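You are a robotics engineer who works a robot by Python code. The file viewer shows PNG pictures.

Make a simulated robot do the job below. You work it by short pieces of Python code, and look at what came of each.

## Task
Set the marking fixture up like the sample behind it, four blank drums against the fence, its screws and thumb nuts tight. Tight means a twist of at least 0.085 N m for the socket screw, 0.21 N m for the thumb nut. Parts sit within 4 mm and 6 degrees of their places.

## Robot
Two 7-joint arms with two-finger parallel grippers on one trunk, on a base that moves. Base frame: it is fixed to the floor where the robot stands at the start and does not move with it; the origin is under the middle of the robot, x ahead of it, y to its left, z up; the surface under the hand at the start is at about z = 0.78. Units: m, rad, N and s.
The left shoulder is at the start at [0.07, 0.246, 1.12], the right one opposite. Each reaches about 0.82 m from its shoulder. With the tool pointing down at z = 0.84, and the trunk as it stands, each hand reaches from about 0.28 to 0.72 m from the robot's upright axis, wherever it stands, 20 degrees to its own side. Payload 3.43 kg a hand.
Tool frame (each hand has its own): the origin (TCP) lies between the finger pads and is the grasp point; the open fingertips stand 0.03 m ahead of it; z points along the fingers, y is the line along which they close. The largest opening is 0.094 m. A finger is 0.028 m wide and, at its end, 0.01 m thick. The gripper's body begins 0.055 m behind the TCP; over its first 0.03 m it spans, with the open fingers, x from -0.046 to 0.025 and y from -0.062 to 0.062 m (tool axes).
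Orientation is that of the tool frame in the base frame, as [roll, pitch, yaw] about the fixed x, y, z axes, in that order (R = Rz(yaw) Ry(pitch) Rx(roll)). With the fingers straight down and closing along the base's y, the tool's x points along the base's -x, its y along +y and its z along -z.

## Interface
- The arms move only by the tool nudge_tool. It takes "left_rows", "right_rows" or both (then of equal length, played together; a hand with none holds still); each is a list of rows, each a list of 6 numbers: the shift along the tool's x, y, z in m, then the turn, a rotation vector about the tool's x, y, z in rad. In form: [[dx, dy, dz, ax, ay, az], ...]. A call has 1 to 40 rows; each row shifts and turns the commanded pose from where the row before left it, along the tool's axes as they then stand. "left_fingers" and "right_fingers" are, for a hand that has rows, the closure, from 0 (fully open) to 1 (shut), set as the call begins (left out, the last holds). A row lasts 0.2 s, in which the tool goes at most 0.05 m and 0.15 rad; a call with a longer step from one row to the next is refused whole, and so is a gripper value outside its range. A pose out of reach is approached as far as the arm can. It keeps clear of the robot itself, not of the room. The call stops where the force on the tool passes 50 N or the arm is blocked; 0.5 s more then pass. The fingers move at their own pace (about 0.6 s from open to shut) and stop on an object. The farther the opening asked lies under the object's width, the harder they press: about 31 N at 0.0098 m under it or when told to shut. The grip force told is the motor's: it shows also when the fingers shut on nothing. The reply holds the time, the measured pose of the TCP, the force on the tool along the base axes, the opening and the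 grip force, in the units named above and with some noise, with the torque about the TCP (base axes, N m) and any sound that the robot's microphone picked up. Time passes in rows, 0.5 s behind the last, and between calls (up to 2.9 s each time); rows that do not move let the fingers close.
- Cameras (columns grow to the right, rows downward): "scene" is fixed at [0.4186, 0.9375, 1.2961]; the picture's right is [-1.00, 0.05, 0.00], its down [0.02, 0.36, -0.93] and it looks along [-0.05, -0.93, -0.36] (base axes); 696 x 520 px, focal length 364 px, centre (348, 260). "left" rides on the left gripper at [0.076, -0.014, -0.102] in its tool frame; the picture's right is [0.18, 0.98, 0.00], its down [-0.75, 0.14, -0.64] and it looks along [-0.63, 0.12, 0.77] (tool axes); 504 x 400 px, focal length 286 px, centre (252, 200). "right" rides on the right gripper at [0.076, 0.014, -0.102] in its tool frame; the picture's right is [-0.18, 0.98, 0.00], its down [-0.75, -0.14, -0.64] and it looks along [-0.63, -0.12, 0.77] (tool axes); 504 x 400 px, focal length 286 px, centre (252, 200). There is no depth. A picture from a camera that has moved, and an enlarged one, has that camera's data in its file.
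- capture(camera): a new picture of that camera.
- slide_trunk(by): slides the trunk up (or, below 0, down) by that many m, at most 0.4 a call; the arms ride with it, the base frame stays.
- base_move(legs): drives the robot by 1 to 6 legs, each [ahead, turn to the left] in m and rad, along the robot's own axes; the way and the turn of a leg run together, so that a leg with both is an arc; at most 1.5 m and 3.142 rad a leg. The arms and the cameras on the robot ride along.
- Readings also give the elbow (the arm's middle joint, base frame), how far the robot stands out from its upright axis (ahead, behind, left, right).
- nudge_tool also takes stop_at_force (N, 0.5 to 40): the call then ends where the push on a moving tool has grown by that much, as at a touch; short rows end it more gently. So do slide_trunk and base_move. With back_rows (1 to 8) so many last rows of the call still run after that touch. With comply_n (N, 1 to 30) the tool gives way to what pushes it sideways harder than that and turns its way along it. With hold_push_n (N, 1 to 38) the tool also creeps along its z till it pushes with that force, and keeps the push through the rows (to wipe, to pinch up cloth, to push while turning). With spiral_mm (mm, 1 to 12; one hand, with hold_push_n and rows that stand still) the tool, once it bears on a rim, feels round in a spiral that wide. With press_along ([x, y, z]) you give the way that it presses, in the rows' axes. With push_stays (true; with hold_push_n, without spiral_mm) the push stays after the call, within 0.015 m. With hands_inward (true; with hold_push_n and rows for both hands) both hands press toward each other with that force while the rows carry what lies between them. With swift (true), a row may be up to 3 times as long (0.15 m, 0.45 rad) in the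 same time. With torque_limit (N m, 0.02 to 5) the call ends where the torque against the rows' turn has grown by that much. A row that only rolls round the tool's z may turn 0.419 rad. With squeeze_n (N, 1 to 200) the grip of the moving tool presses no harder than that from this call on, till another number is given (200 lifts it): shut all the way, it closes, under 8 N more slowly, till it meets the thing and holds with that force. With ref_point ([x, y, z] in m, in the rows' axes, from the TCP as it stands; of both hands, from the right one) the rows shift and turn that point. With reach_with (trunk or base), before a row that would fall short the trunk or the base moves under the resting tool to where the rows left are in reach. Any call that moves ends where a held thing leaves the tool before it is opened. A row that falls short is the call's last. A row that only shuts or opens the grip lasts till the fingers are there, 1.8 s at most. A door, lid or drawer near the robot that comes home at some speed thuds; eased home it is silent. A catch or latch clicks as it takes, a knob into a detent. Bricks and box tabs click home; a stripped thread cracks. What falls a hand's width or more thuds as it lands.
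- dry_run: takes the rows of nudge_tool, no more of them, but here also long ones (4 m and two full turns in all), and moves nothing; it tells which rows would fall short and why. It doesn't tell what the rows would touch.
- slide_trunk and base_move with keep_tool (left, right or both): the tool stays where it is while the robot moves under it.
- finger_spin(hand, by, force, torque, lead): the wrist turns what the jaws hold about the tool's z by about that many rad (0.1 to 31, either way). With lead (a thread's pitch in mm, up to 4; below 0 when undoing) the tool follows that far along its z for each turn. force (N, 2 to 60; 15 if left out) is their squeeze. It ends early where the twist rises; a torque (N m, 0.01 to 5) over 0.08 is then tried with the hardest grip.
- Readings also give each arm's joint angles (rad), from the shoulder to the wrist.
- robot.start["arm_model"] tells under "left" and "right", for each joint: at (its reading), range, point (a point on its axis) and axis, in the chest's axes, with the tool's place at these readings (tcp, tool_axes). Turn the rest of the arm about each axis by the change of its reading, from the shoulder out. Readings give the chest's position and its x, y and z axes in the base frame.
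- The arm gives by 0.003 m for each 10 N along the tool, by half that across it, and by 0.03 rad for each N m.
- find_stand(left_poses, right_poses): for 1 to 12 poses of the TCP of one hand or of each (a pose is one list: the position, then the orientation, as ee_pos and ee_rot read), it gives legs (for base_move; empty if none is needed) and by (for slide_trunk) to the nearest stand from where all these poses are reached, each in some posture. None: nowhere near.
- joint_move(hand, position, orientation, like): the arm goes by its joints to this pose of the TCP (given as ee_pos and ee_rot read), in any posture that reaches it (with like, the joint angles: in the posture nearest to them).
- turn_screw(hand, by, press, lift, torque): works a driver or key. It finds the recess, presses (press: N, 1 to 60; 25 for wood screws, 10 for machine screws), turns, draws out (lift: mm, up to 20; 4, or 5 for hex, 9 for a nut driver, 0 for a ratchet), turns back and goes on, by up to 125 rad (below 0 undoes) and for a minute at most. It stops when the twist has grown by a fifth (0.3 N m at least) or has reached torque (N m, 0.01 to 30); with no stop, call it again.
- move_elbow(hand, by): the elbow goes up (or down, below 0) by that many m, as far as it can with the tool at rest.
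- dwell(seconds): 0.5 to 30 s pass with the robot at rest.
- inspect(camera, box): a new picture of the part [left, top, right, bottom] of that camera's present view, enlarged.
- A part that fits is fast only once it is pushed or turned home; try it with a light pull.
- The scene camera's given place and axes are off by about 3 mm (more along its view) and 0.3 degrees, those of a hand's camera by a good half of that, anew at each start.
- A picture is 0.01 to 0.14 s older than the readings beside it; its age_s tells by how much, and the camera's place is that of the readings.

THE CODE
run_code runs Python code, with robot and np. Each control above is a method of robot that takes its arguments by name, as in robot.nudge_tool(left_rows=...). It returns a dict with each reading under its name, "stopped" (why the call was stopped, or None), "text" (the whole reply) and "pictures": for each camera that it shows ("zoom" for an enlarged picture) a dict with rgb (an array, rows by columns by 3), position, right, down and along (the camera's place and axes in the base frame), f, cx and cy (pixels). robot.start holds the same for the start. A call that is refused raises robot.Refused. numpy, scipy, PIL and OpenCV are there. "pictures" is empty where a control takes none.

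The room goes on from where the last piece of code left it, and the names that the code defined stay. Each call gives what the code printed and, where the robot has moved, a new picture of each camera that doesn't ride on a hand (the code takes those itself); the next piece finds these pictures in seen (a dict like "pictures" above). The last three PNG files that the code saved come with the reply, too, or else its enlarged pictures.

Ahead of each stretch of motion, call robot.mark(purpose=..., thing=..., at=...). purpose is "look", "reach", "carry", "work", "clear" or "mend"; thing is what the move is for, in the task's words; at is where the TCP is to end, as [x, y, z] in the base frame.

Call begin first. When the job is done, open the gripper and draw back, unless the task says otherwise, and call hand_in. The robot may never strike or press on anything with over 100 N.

Request:
begin()

```text
The code runs in /workdir/runs/start0.
time: 0.0
left_ee_pos: [0.5874, 0.0235, 1.1015]
left_ee_rot: [3.141, -0.001, -3.14]
left_ft_force: [0.8, 0.3, -0.1]
left_torque: [0.02, 0.01, -0.02]
left_width: 0.094
left_finger_force: 0.0
left_joint angles: [2.358, -0.197, 0.468, 0.901, 0.346, -1.756, 1.033]
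left_elbow: [0.2888, 0.1753, 1.2996]
right_ee_pos: [0.4223, -0.3894, 1.109]
right_ee_rot: [3.14, 0.0, 3.141]
right_ft_force: [0.7, -0.2, 0.5]
right_torque: [0.02, 0.0, 0.01]
right_width: 0.0943
right_finger_force: 0.1
right_joint angles: [2.96, -0.131, -0.504, 1.869, 0.616, -1.398, -0.168]
right_elbow: [0.1472, -0.2243, 1.4004]
trunk travel left (down, up): [-0.7, 0.14]
robot x, y, heading: [-0.001, 0.0009, -0.001]
stands out: [0.646, 0.272, 0.31, 0.451]
chest position: [0.0003, -0.0, 1.1194]
chest axes: [[1.0, 0.0, -0.0001], [0.0, 1.0, 0.0001], [0.0001, -0.0001, 1.0]]
at 0 s; pictures: scene
```

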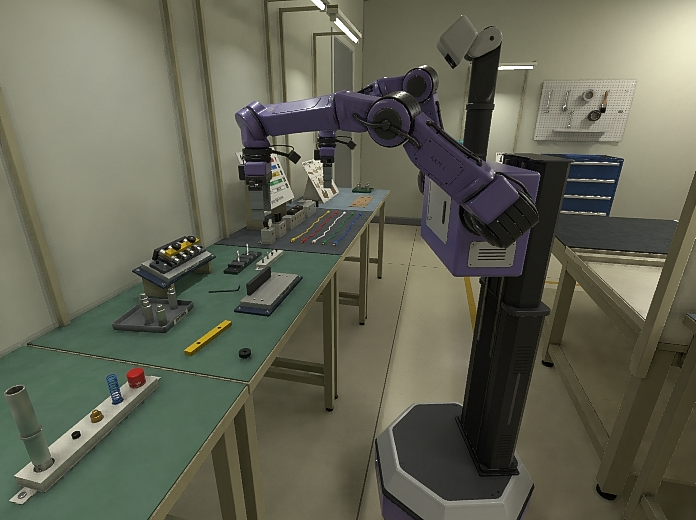

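```python
from PIL import Image
import json
print(robot.start.keys())
print(robot.start['arm_model'])
def save(p,name,scale=1):
    im=Image.fromarray(p['rgb'])
    if scale!=1: im=im.resize((int(im.width*scale),int(im.height*scale)),Image.LANCZOS)
    im.save(name)
P={}
r=robot.inspect(camera='scene',box=[100,220,320,385]); P['z0']=r['pictures']['zoom']; save(P['z0'],'z0.png')
print({k:v for k,v in P['z0'].items() if k!='rgb'}, P['z0']['rgb'].shape)
r=robot.capture(camera='left'); P['l0']=r['pictures']['left']; save(P['l0'],'l0.png',2)
print({k:v for k,v in P['l0'].items() if k!='rgb'})
r=robot.capture(camera='right'); P['r0']=r['pictures']['right']; save(P['r0'],'r0.png',2)
print(r.keys())
```

```text
dict_keys(['stopped', 'text', 'time', 'left_ee_pos', 'left_ee_rot', 'left_ft_force', 'left_torque', 'left_width', 'left_finger_force', 'left_joint angles', 'left_elbow', 'right_ee_pos', 'right_ee_rot', 'right_ft_force', 'right_torque', 'right_width', 'right_finger_force', 'right_joint angles', 'right_elbow', 'trunk travel left (down, up)', 'robot x, y, heading', 'stands out', 'chest position', 'chest axes', 'pictures', 'arm_model'])
{'left': {'at': [2.35742, -0.19705, 0.46722, 0.90059, 0.34558, -1.75632, 1.03236], 'range': [[-1.15192, 2.96706], [-0.40143, 2.56563], [-2.56563, 2.56563], [0.03491, 2.51327], [-2.86234, 2.86234], [-2.86234, 2.86234], [-3.00197, 3.00197]], 'point': [[0.0698, 0.1772, 0.0001], [0.0698, 0.2464, 0.0001], [0.13, 0.2294, 0.0604], [0.2872, 0.1766, 0.1806], [0.3867, 0.1301, 0.1975], [0.5861, 0.0238, 0.1721], [0.5861, 0.0238, 0.1171]], 'axis': [[0.0, -1.0, 0.0001], [-0.7081, 0.0001, 0.7061], [-0.6925, 0.1957, -0.6944], [0.4424, 0.8755, -0.1943], [-0.8768, 0.4678, 0.1117], [-0.7436, -0.4439, 0.5], [-0.0002, 0.0, 1.0]], 'slides': [False, False, False, False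, False, False, False], 'tcp': [0.5861, 0.0238, -0.0179], 'tool_axes': [[-1.0, 0.0002, -0.0002], [0.0002, 1.0, 0.0], [0.0002, 0.0, -1.0]]}, 'right': {'at': [2.96008, -0.13142, -0.50423, 1.86925, 0.61645, -1.39871, -0.16808], 'range': [[-1.15192, 2.96706], [-0.40143, 2.56563], [-2.56563, 2.56563], [0.03491, 2.51327], [-2.86234, 2.86234], [-2.86234, 2.86234], [-3.00197, 3.00197]], 'point': [[0.0698, -0.1769, 0.0001], [0.0698, -0.2462, 0.0001], [0.0854, -0.2348, 0.0848], [0.1475, -0.2224, 0.2796], [0.2438, -0.276, 0.2659], [0.4216, -0.3889, 0.18], [0.4216, -0.3889, 0.125]], 'axis': [[0.0, -1.0, 0.0001], [0.9836, 0.0, -0.1804], [0.1788, 0.1312, 0.9751], [0.4545, 0.868, -0.2002], [0.7815, -0.4964, -0.378], [-0.1443, -0.8538, -0.5002], [0.0007, -0.0001, -1.0]], 'slides': [False, False, False, False, False, False, False], 'tcp': [0.4217, -0.3889, -0.01], 'tool_axes': [[-1.0, -0.0003, -0.0007], [-0.0003, 1.0, -0.0001], [0.0007, -0.0001, -1.0]]}}
{'position': array([0.4186, 0.9375, 1.2961]), 'right': array([-0.9988,  0.0484,  0.    ]), 'down': array([ 0.0172,  0.3552, -0.9346]), 'along': array([-0.0452, -0.9336, -0.3556]), 'f': 1146.5, 'cx': 782.9, 'cy': 126.1, 'age_s': 0.046} (520, 696, 3)
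{'position': array([0.5109, 0.0106, 1.2046]), 'right': array([-1.843e-01,  9.828e-01, -8.000e-04]), 'down': array([0.7529, 0.1418, 0.6427]), 'along': array([ 0.6318,  0.1179, -0.7661]), 'f': 286.2, 'cx': 252.0, 'cy': 200.0, 'age_s': 0.015}
dict_keys(['stopped', 'text', 'taken', 'pictures'])
at 0 s; pictures: z0.png, l0.png, r0.png
```

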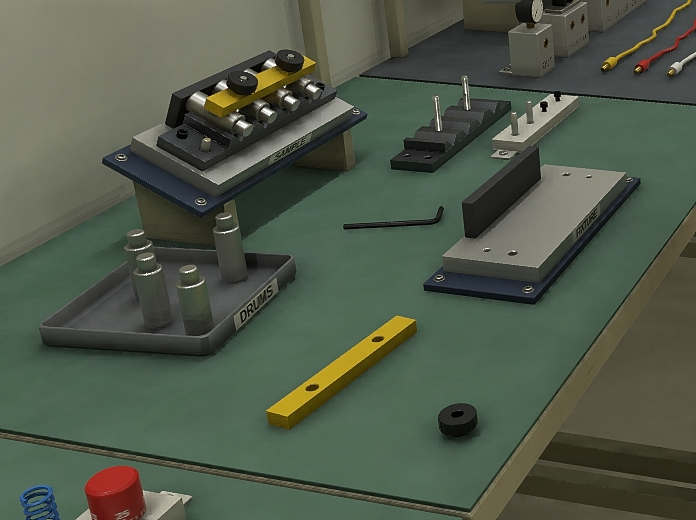

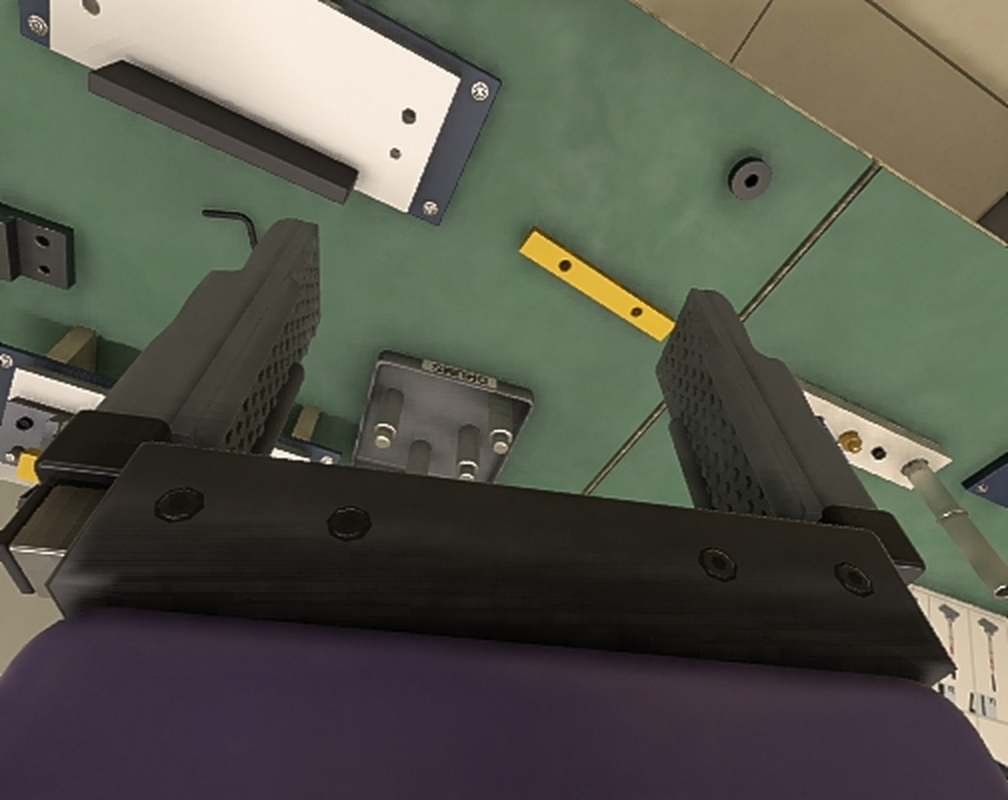

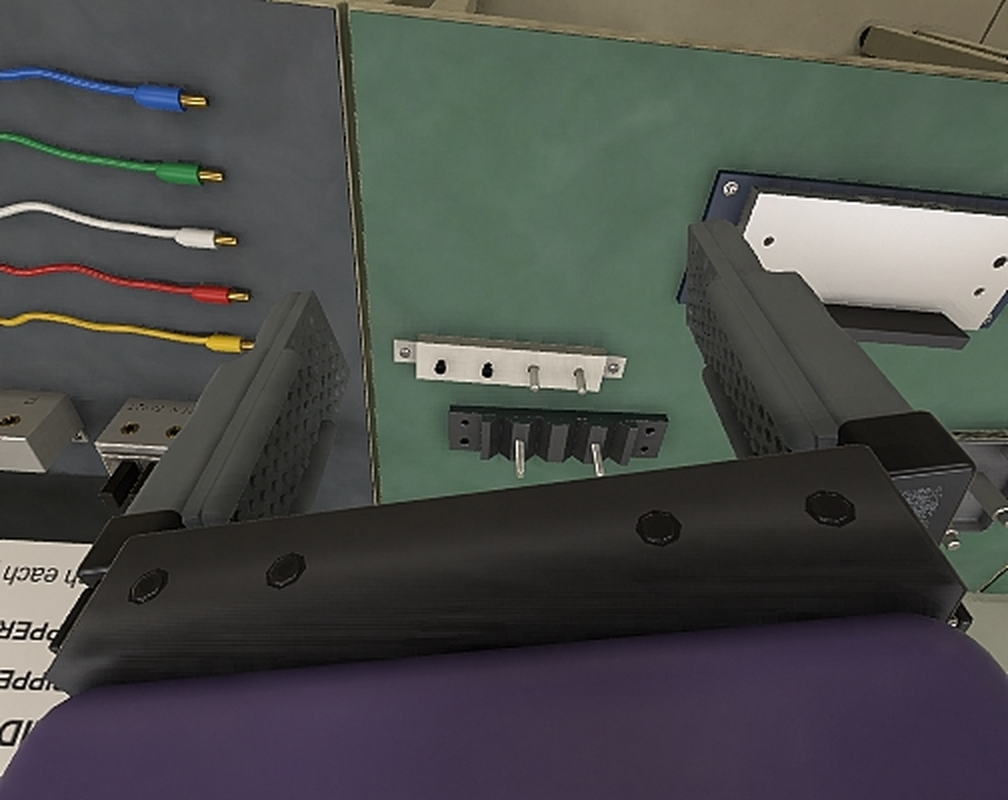

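```python
def insp(cam,box,name,scale=1.5):
    r=robot.inspect(camera=cam,box=box); P[name]=r['pictures']['zoom']; save(P[name],name+'.png',scale); return P[name]
insp('scene',[125,225,225,300],'z1')
insp('scene',[200,235,310,320],'z2')
insp('scene',[100,275,215,360],'z3')
```

```text
at 0 s; pictures: z1.png, z2.png, z3.png
```

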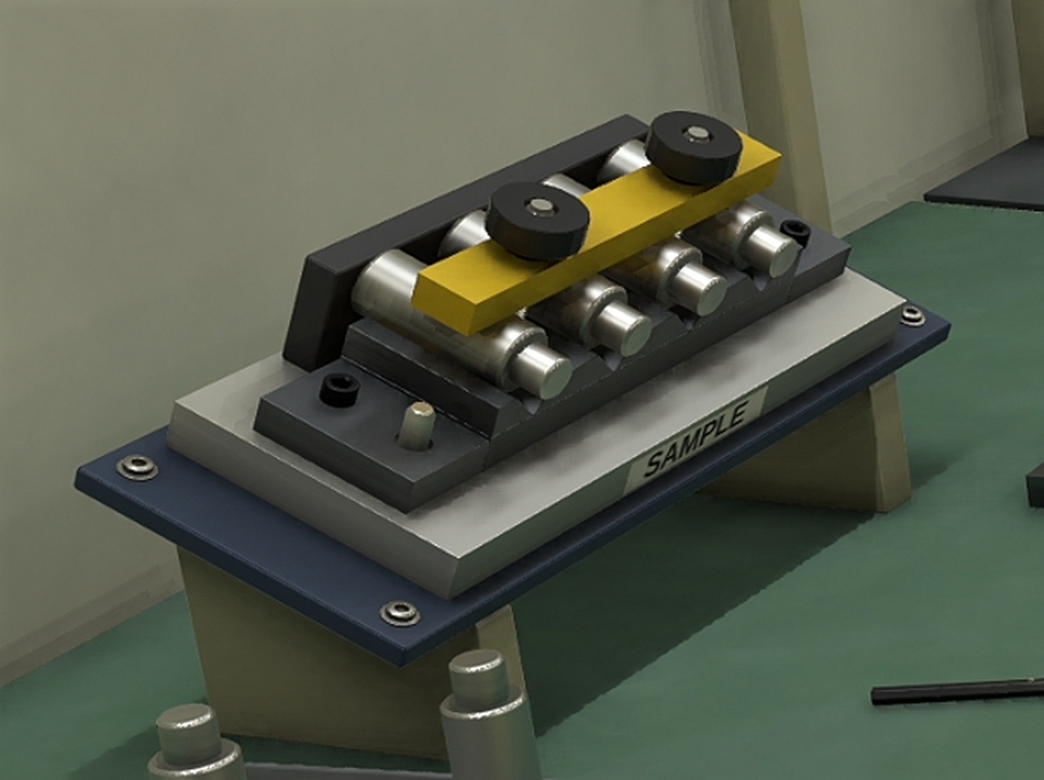

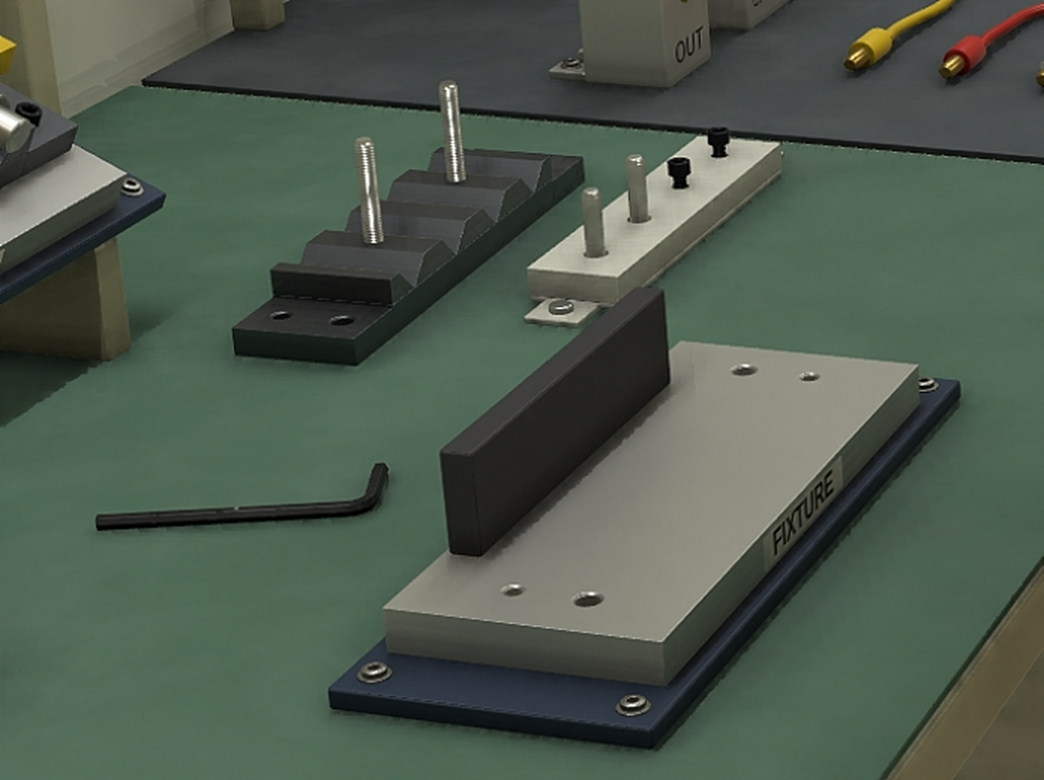

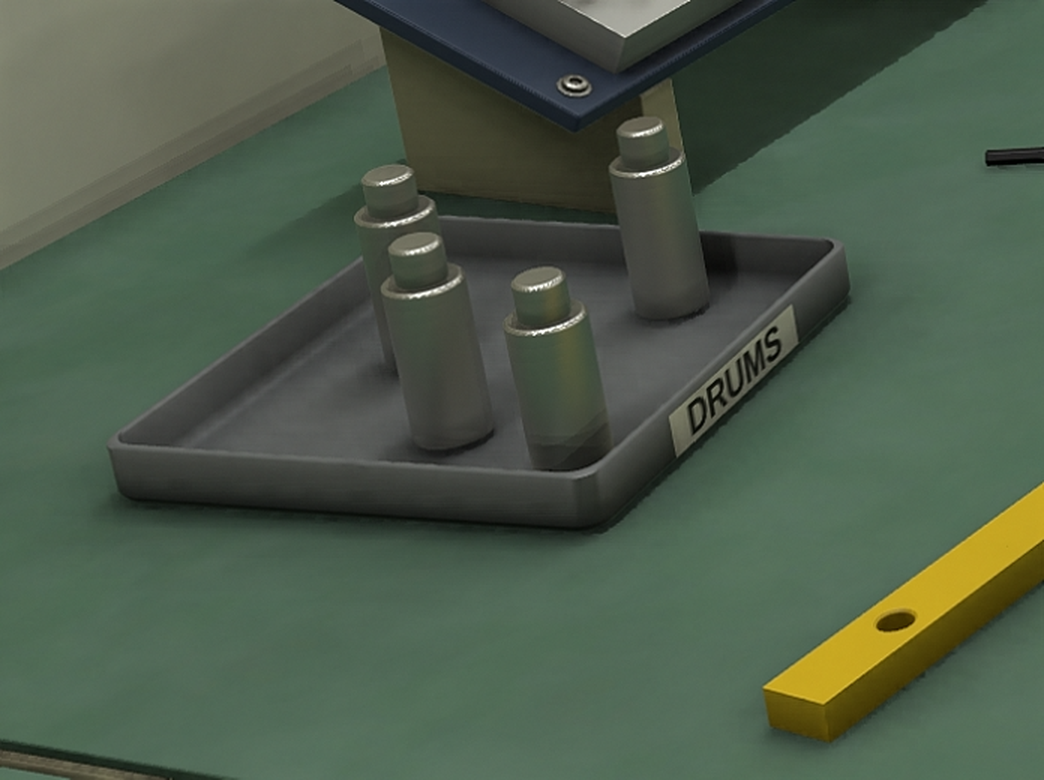

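```python
insp('scene',[150,290,330,425],'z4')
insp('right',[180,150,350,270],'z5',2)
insp('left',[0,0,260,200],'z6',2)
```

```text
at 0 s; pictures: z4.png, z5.png, z6.png
```

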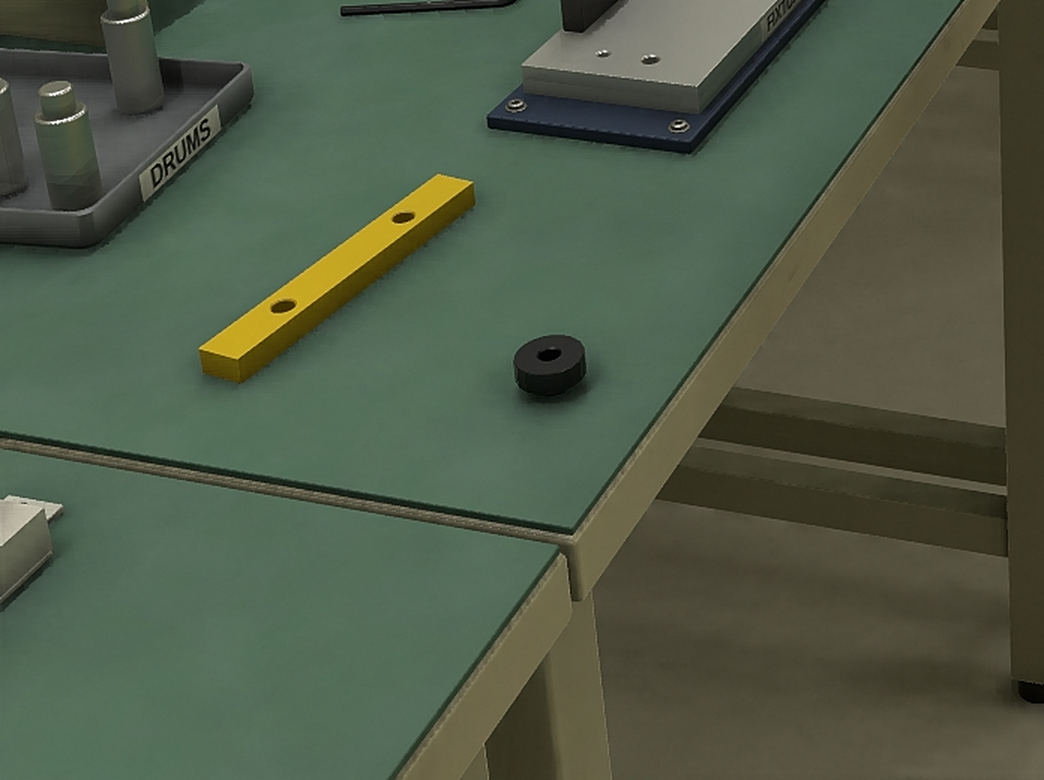

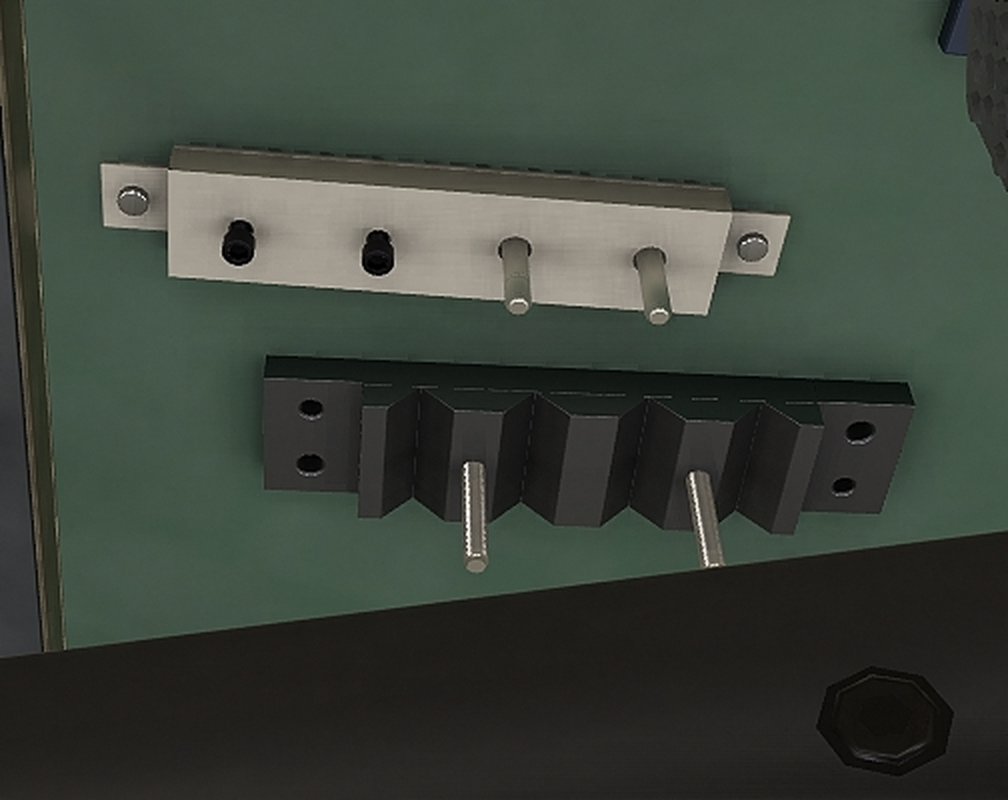

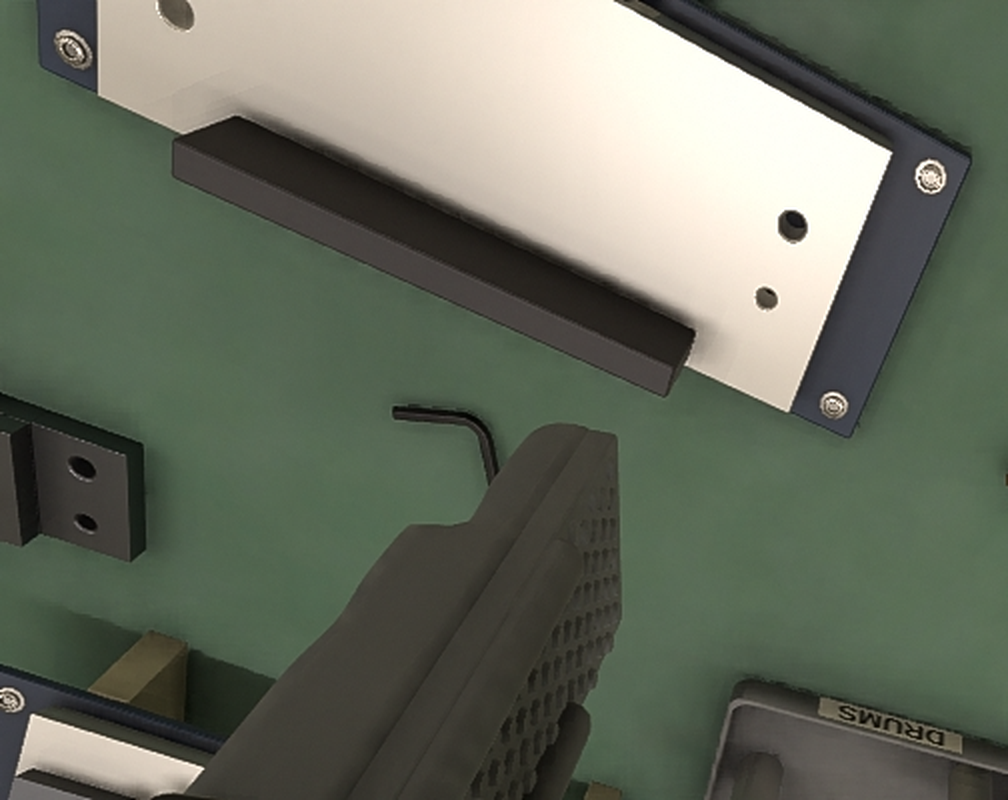

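```python
insp('scene',[0,340,240,520],'z7')
insp('scene',[200,170,400,320],'z8')
insp('left',[240,0,504,280],'z9',2)
```

```text
at 0 s; pictures: z7.png, z8.png, z9.png
```

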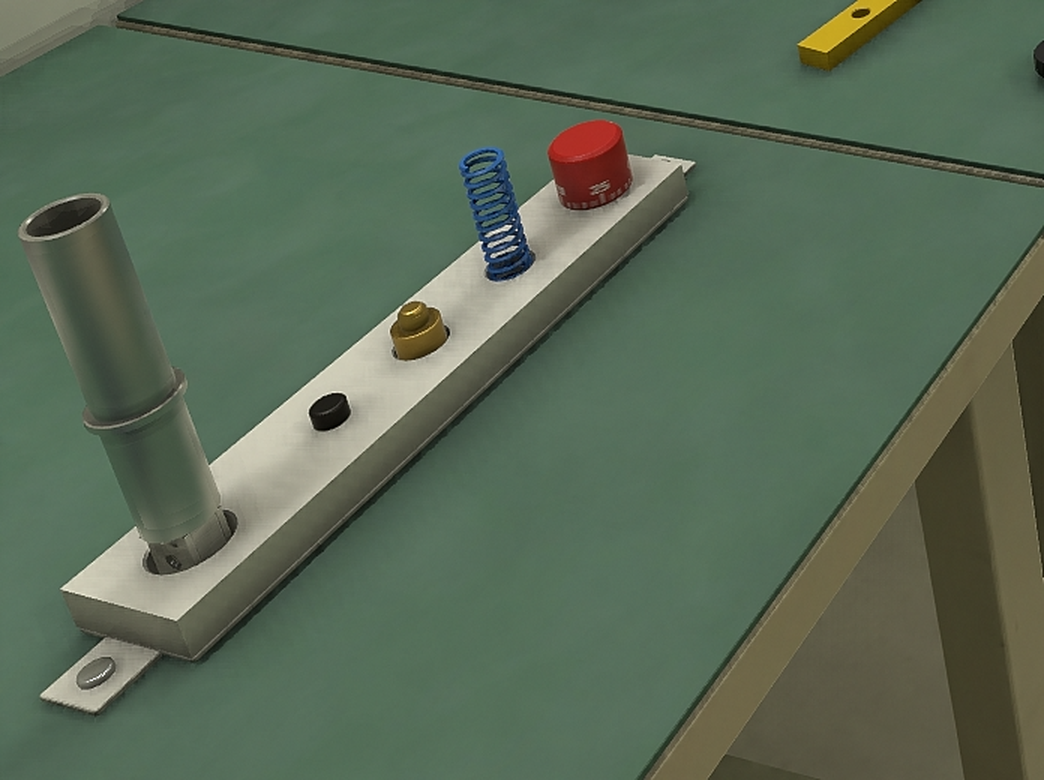

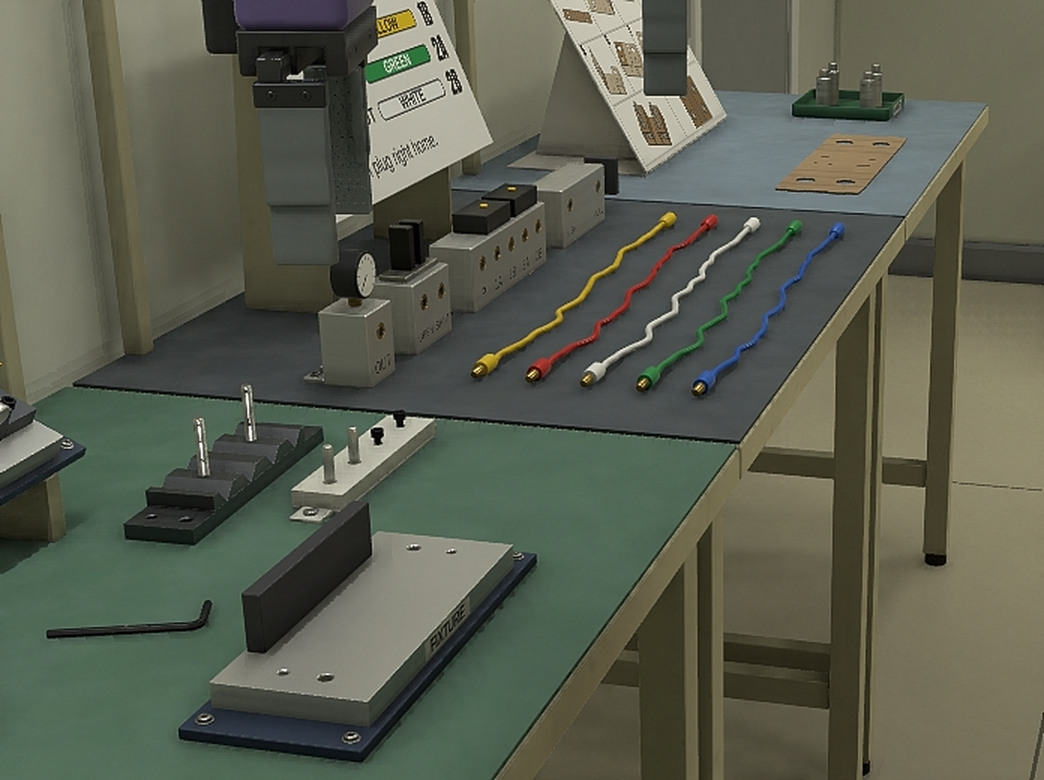

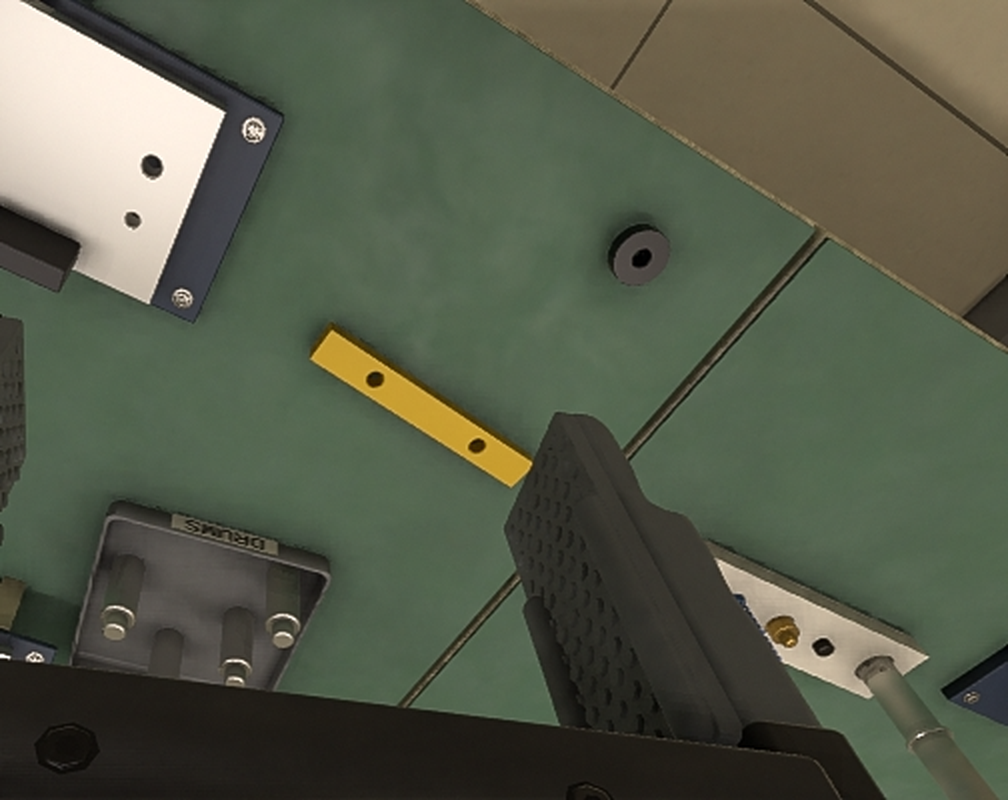

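```python
import cv2
def proj(p,X):
    X=np.asarray(X,float); d=X-p['position']
    z=d@p['along']; return np.stack([p['cx']+p['f']*(d@p['right'])/z, p['cy']+p['f']*(d@p['down'])/z],-1)
def ray(p,u,v):
    d=p['along']+p['right']*(u-p['cx'])/p['f']+p['down']*(v-p['cy'])/p['f']; return d/np.linalg.norm(d)
def onz(p,u,v,z):
    d=ray(p,u,v); return p['position']+d*(z-p['position'][2])/d[2]
def tri(obs):
    A=np.zeros((3,3));b=np.zeros(3)
    for p,u,v in obs:
        d=ray(p,u,v);M=np.eye(3)-np.outer(d,d);A+=M;b+=M@p['position']
    X=np.linalg.solve(A,b)
    res=[np.linalg.norm(np.cross(X-p['position'],ray(p,u,v))) for p,u,v in obs]
    return X,np.array(res)
def ortho(p,z,x0,x1,y0,y1,res):
    xs=np.arange(x1,x0,-res);ys=np.arange(y1,y0,-res)
    X=np.stack(np.broadcast_arrays(xs[:,None],ys[None,:],z),-1)
    uv=proj(p,X).astype(np.float32)
    return cv2.remap(p['rgb'],uv[...,0]-0.5,uv[...,1]-0.5,cv2.INTER_CUBIC)
P['s0']=robot.start['pictures']['scene']
ims=[ortho(P[k],0.78,0.3,1.1,-0.6,0.5,0.0015) for k in ['s0','l0','r0']]
Image.fromarray(np.vstack([np.hstack(ims[:2]),np.hstack([ims[2],ims[2]*0])])).save('o.png')
insp('scene',[335,175,395,220],'z10')
insp('scene',[20,220,200,360],'z11')
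Image.open('o.png').save('o2.png')
```

```text
at 0 s; pictures: z10.png, z11.png, o2.png
```

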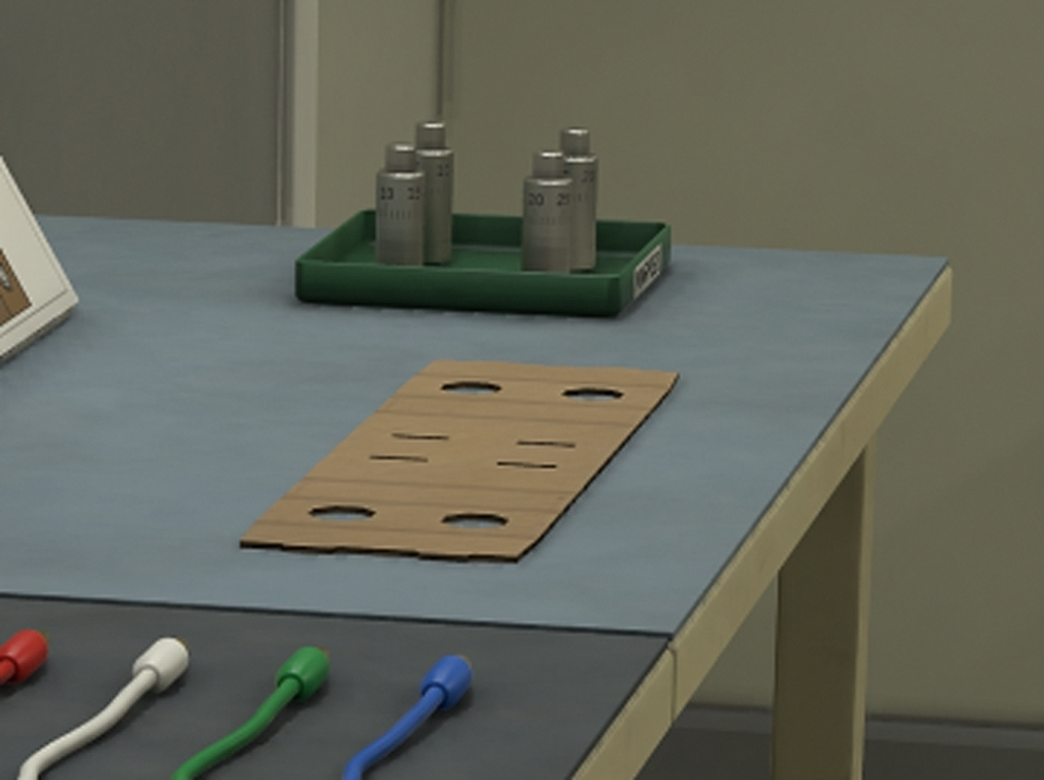

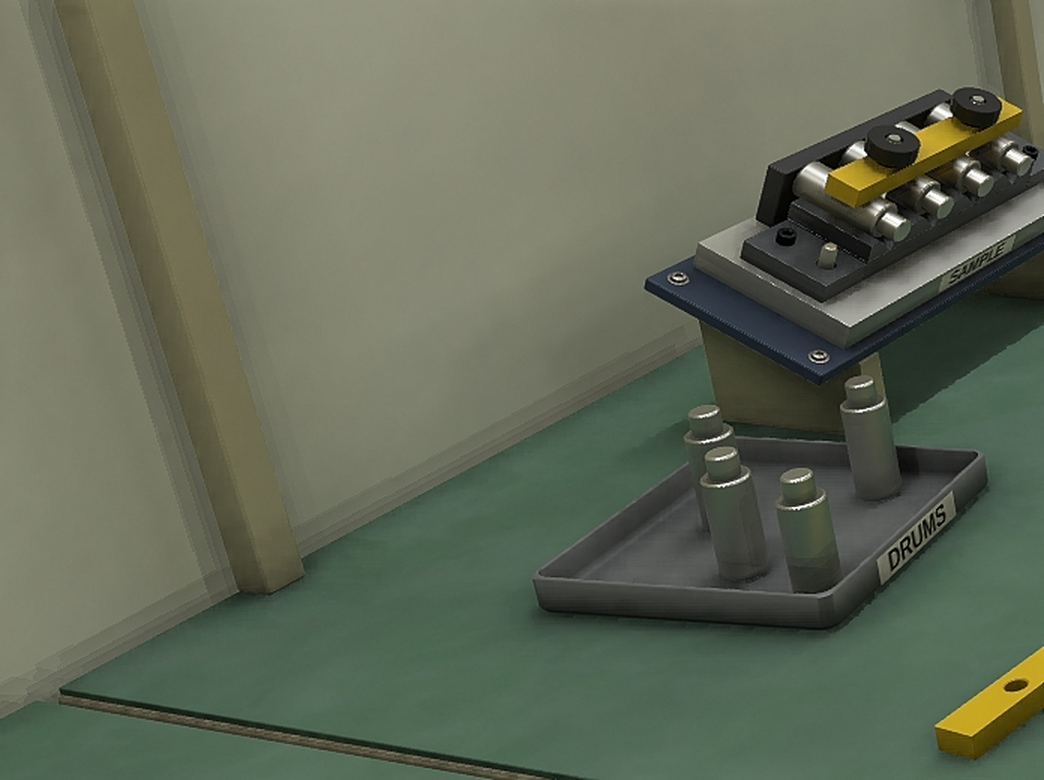

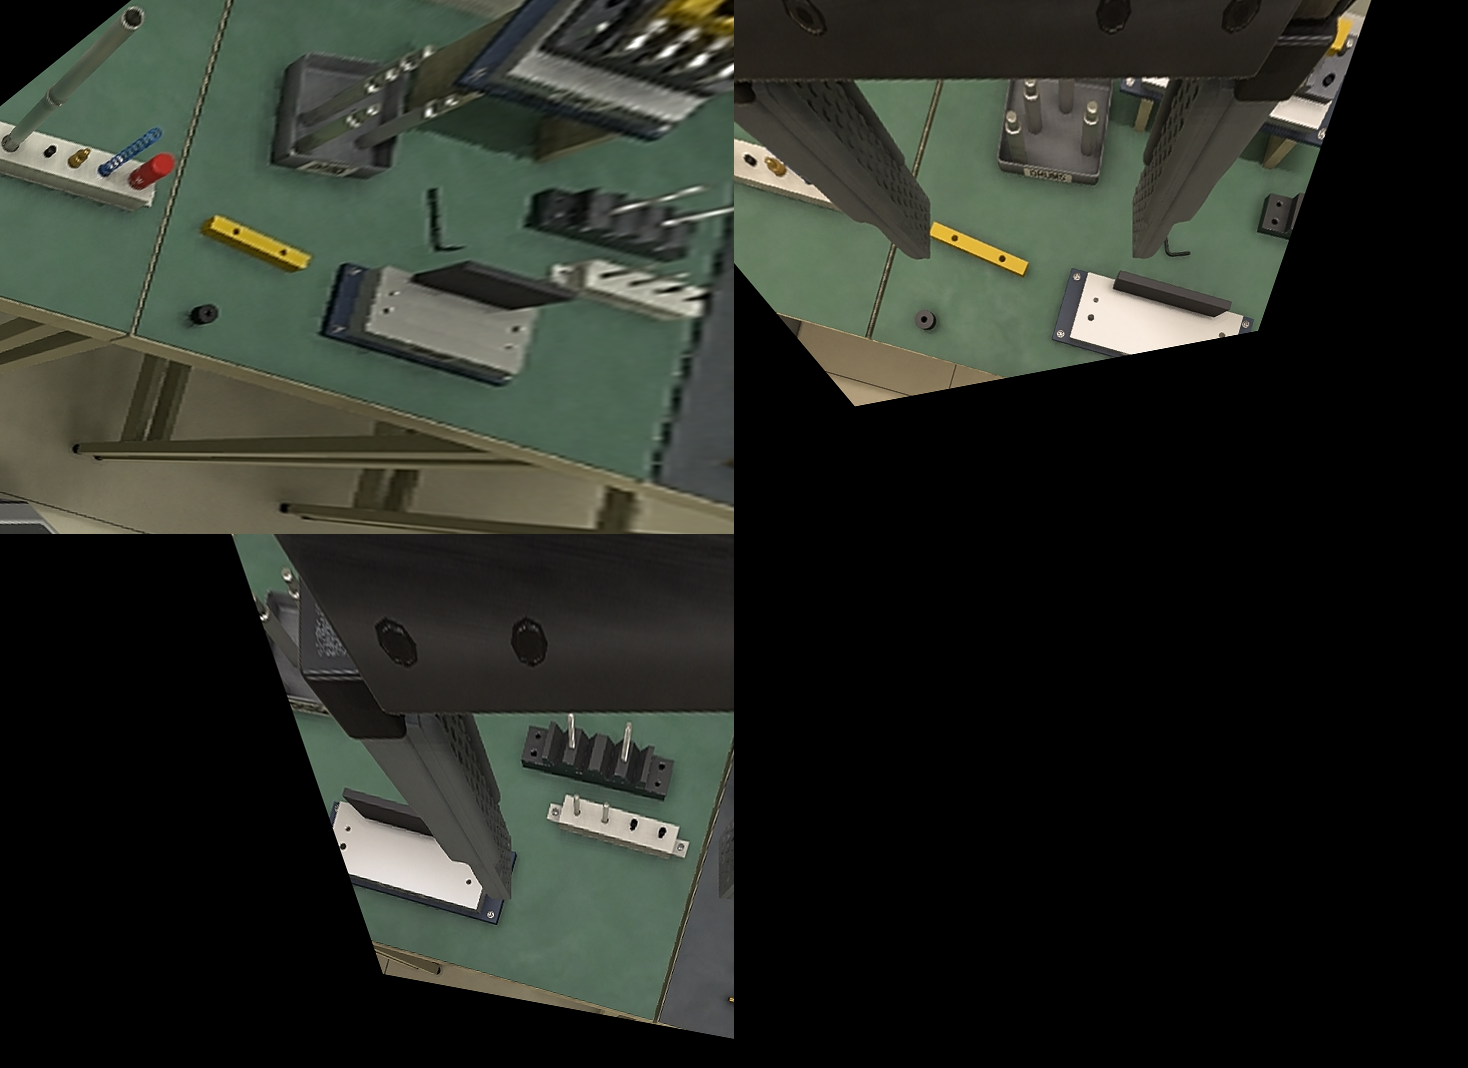

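```python
insp('right',[330,60,504,320],'z12',2)
insp('left',[0,130,280,260],'z13',2)
insp('scene',[470,60,696,330],'z14')
```

```text
at 0 s; pictures: z12.png, z13.png, z14.png
```

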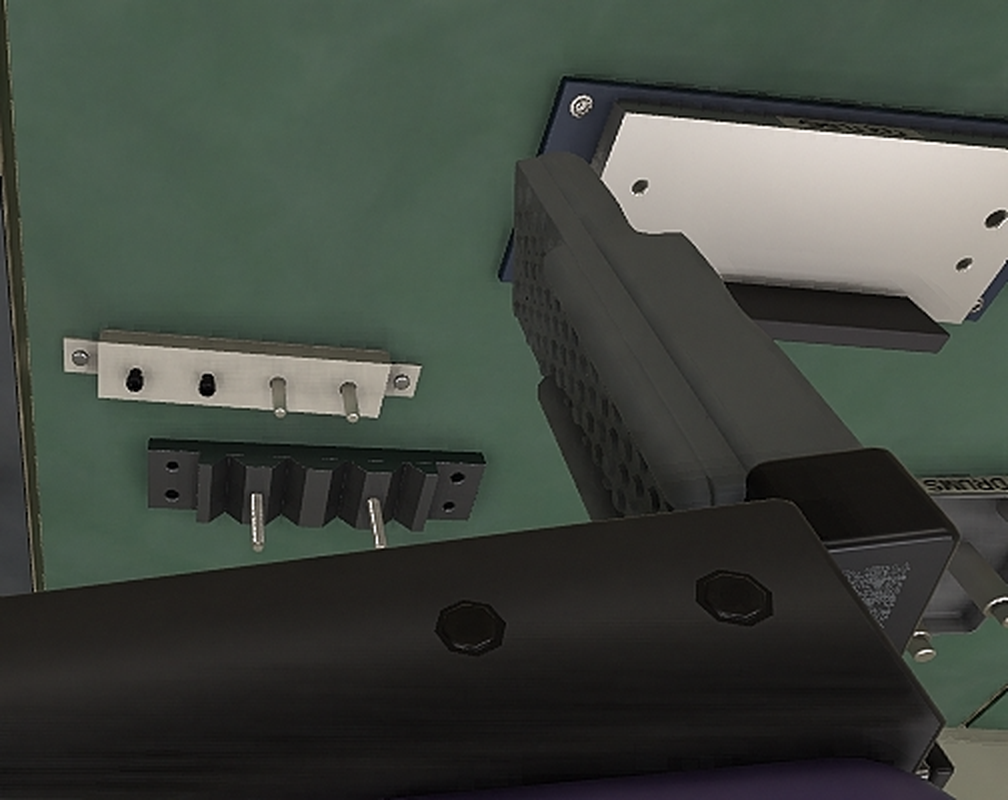

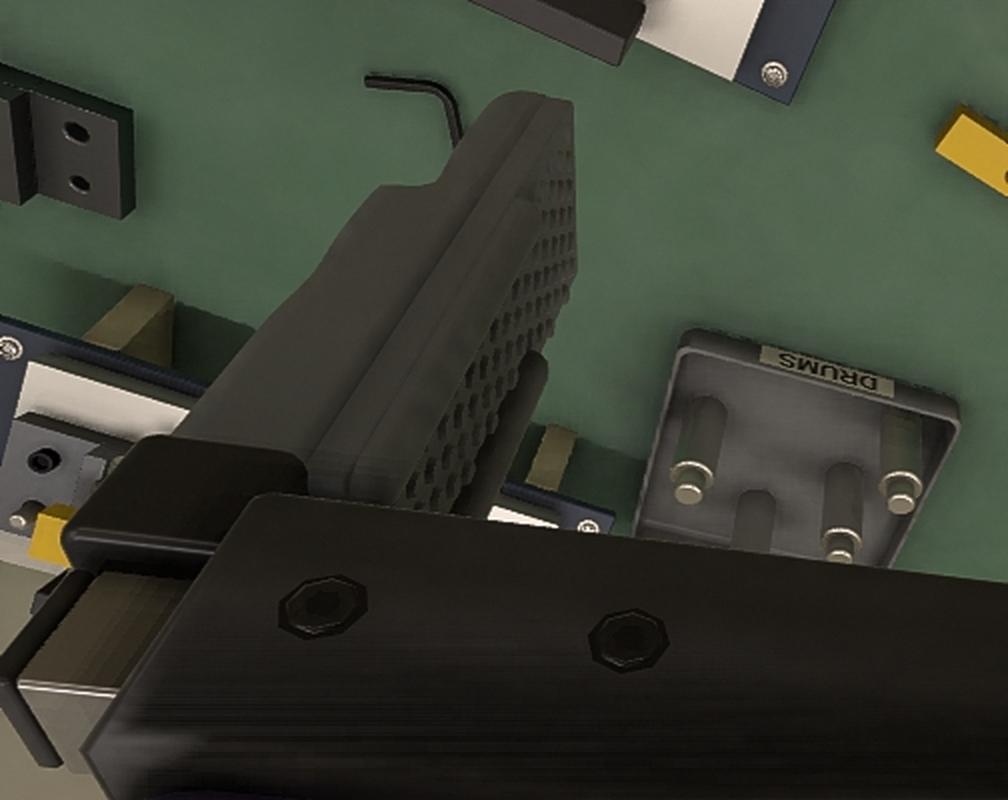

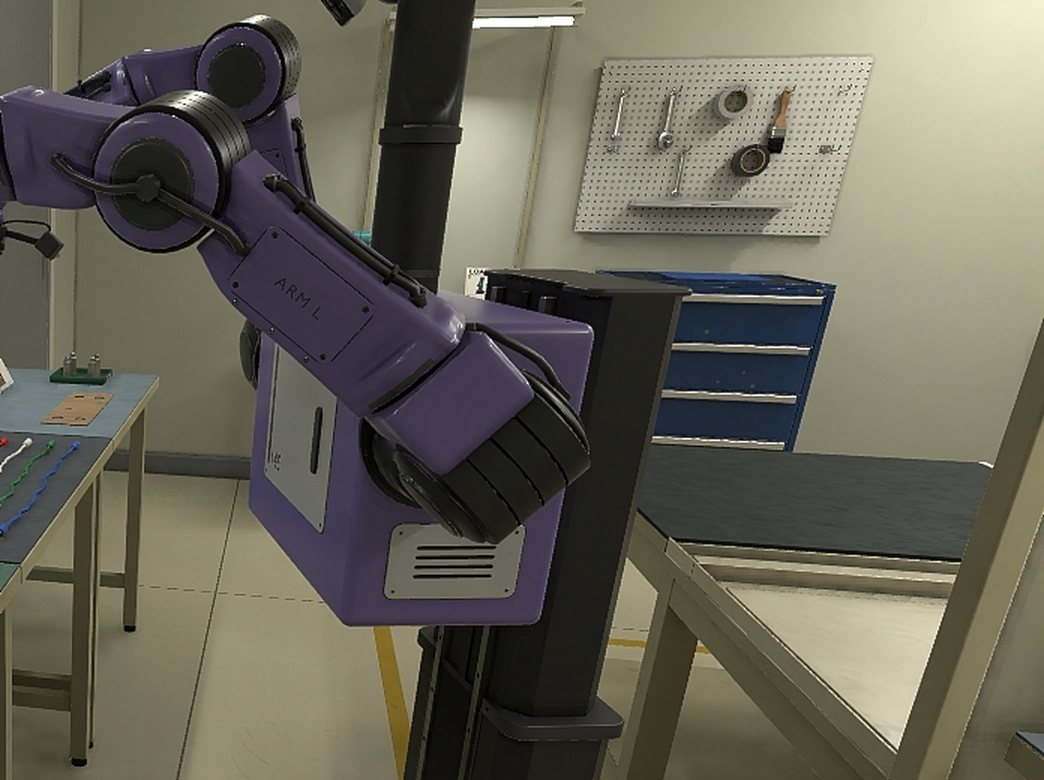

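```python
np.set_printoptions(precision=4,suppress=True,linewidth=150)
SC={}
for k in P:
    SC[k]=1.5 if P[k]['rgb'].shape[1]==696 else 2
def T(name,*obs):
    o=[(P[k],u/SC[k],v/SC[k]) for k,u,v in obs]
    X,res=tri(o); print(name,X,res*1000); return X
def Z(name,k,u,v,z):
    X=onz(P[k],u/SC[k],v/SC[k],z); print(name,X); return X
G={}
G['Ls']=T('Lsmall',('z2',513,590),('z6',766,298),('z12',963,264))
G['Lb']=T('Lbig',('z2',588,599),('z6',793,226),('z12',994,218))
G['Rb']=T('Rbig',('z2',744,370),('z6',176,12))
G['Rs']=T('Rsmall',('z2',809,376),('z12',640,186))
T('plate corner LF',('z2',664,641),('z6',892,153))
T('plate corner LB',('z2',384,607),('z6',790,412))
T('plate corner RF',('z2',918,365),('z12',624,112))
T('fence top LB',('z2',441,452),('z6',667,396),('z12',938,352))
T('fence top LF',('z2',471,455),('z6',672,366),('z12',949,335))
T('fence top RF',('z2',664,290),('z6',174,141))
T('fence bot LF',('z2',481,556),('z6',695,331),('z12',910,296))
T('blue corner LF top',('z2',653,731),('z6',971,157))
print('block')
T('blk Lbig',('z2',342,321),('z6',82,467),('z5',860,432))
T('blk Lsmall',('z2',280,316),('z6',86,523),('z5',843,486))
T('blk corner LF top',('z2',355,338),('z6',127,455),('z5',914,405))
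T('blk corner LF bot',('z2',357,364),('z6',144,442),('z5',908,383))
T('blk corner LB top',('z2',232,329),('z6',131,561),('z5',880,513))
T('blk corner RF top',('z2',583,157),('z5',265,378))
T('stud L top',('z2',364,141),('z5',714,567))
T('stud R top',('z2',448,84),('z5',477,565))
T('stud R bot',('z2',456,180),('z5',472,465))
T('pin1 top',('z2',591,190),('z5',659,316))
T('pin2 top',('z2',636,157),('z5',519,306))
T('pin1 bot',('z2',596,254),('z5',650,259))
T('pin2 bot',('z2',639,219),('z5',514,249))
T('scr1 top',('z2',679,161),('z5',377,260))
T('scr2 top',('z2',718,131),('z5',238,250))
T('step top LF',('z2',391,279),('z5',823,426),('z6',10,433))
T('step bot LF',('z2',391,305),('z5',818,402),('z6',32,421))
print('nut,bar')
T('nut top',('z4',549,354),('z9',642,258))
T('bar h1',('z4',403,217),('z9',375,379))
T('bar h2',('z4',283,306),('z9',477,446))
T('bar c1',('z4',474,182),('z9',333,329))
T('bar c2',('z4',439,174),('z9',311,359))
T('bar c3',('z4',199,350),('z9',512,487))
T('drumA top',('z3',639,126),('z13',689,493))
T('drumB top',('z3',538,279),('z13',902,503))
T('drumC top',('z3',415,244),('z13',841,560))
T('key short end',('z2',381,466),('z6',393,412))
```

```text
Lsmall [ 0.6452 -0.0393  0.8027] [4.8573 2.0624 2.878 ]
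Lbig [ 0.6202 -0.0322  0.8024] [4.8184 1.7997 3.0678]
Rbig [ 0.5957 -0.2181  0.8038] [2.829 2.829]
Rsmall [ 0.5703 -0.2109  0.8025] [3.6866 3.6866]
plate corner LF [ 0.5931 -0.0023  0.8041] [2.7265 2.7265]
plate corner LB [ 0.685  -0.0279  0.8043] [3.2261 3.2261]
plate corner RF [ 0.5311 -0.2221  0.8017] [3.4722 3.4722]
fence top LB [ 0.6705 -0.0651  0.8402] [4.3596 2.0173 2.4238]
fence top LF [ 0.6602 -0.0632  0.8401] [4.4538 2.2317 2.4085]
fence top RF [ 0.6209 -0.206   0.8411] [2.57 2.57]
fence bot LF [ 0.6601 -0.0624  0.8042] [4.5408 1.8296 3.1042]
blue corner LF top [0.5934 0.0234 0.7865] [3.2529 3.2529]
block
blk Lbig [ 0.764  -0.3023  0.7906] [4.3489 2.4522 2.2589]
blk Lsmall [ 0.7898 -0.3087  0.7904] [4.4525 2.2887 2.5792]
blk corner LF top [ 0.755  -0.2839  0.7905] [4.1571 1.9387 2.3441]
blk corner LF bot [ 0.7548 -0.2835  0.7795] [4.6099 2.4208 2.3071]
blk corner LB top [ 0.8054 -0.2961  0.7903] [4.2762 2.3698 2.2253]
blk corner RF top [ 0.7047 -0.4959  0.7898] [2.6903 2.6903]
stud L top [ 0.7638 -0.3584  0.8454] [3.8184 3.8184]
stud R top [ 0.7466 -0.4326  0.846 ] [2.452 2.452]
stud R bot [ 0.7467 -0.4333  0.8015] [3.4971 3.4971]
pin1 top [ 0.6761 -0.3652  0.8212] [2.9756 2.9756]
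pin2 top [ 0.6644 -0.4058  0.8212] [2.6843 2.6843]
pin1 bot [ 0.6763 -0.3651  0.793 ] [3.0543 3.0543]
pin2 bot [ 0.665  -0.4062  0.7928] [3.1248 3.1248]
scr1 top [ 0.6531 -0.4469  0.8043] [3.2072 3.2072]
scr2 top [ 0.6418 -0.4875  0.804 ] [3.0611 3.0611]
step top LF [ 0.747  -0.3161  0.8025] [4.0904 2.0243 2.2115]
step bot LF [ 0.7474 -0.3156  0.791 ] [4.93   2.4554 2.5831]
nut,bar
nut top [0.6212 0.2093 0.7946] [3.5251 3.5251]
bar h1 [0.7109 0.0963 0.7914] [3.7296 3.7296]
bar h2 [0.7415 0.1659 0.7914] [3.7112 3.7112]
bar c1 [0.6866 0.0671 0.792 ] [3.51 3.51]
bar c2 [0.705 0.059 0.792] [3.2311 3.2311]
bar c3 [0.7651 0.1965 0.7914] [3.6647 3.6647]
drumA top [ 0.8773 -0.0294  0.8473] [4.1402 4.1402]
drumB top [0.8645 0.0736 0.8475] [4.0388 4.0388]
drumC top [0.9101 0.05   0.8477] [3.6864 3.6864]
key short end [ 0.7231 -0.1826  0.7827] [3.4542 3.4542]
at 0 s; pictures: none, as the robot has not moved
```

```python
for i in range(5):
    r=robot.capture(camera='left'); p=r['pictures']['left']; print(p['position'],p['along'],p['right'],p['age_s'])
print(r['text'], r['taken'])
insp('scene',[135,250,185,287.5],'z15')
insp('scene',[245,240,295,277.5],'z16')
insp('right',[195,170,255,218],'z17',2)
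```

```text
[0.5109 0.0106 1.2046] [ 0.6318  0.1179 -0.7661] [-0.1843  0.9828 -0.0008] 0.015
[0.5109 0.0106 1.2046] [ 0.6318  0.1179 -0.7661] [-0.1843  0.9828 -0.0008] 0.015
[0.5109 0.0106 1.2046] [ 0.6318  0.1179 -0.7661] [-0.1843  0.9828 -0.0008] 0.015
[0.5109 0.0106 1.2046] [ 0.6318  0.1179 -0.7661] [-0.1843  0.9828 -0.0008] 0.015
[0.5109 0.0106 1.2046] [ 0.6318  0.1179 -0.7661] [-0.1843  0.9828 -0.0008] 0.015
taken
at 0 s; pictures: z15.png, z16.png, z17.png
```

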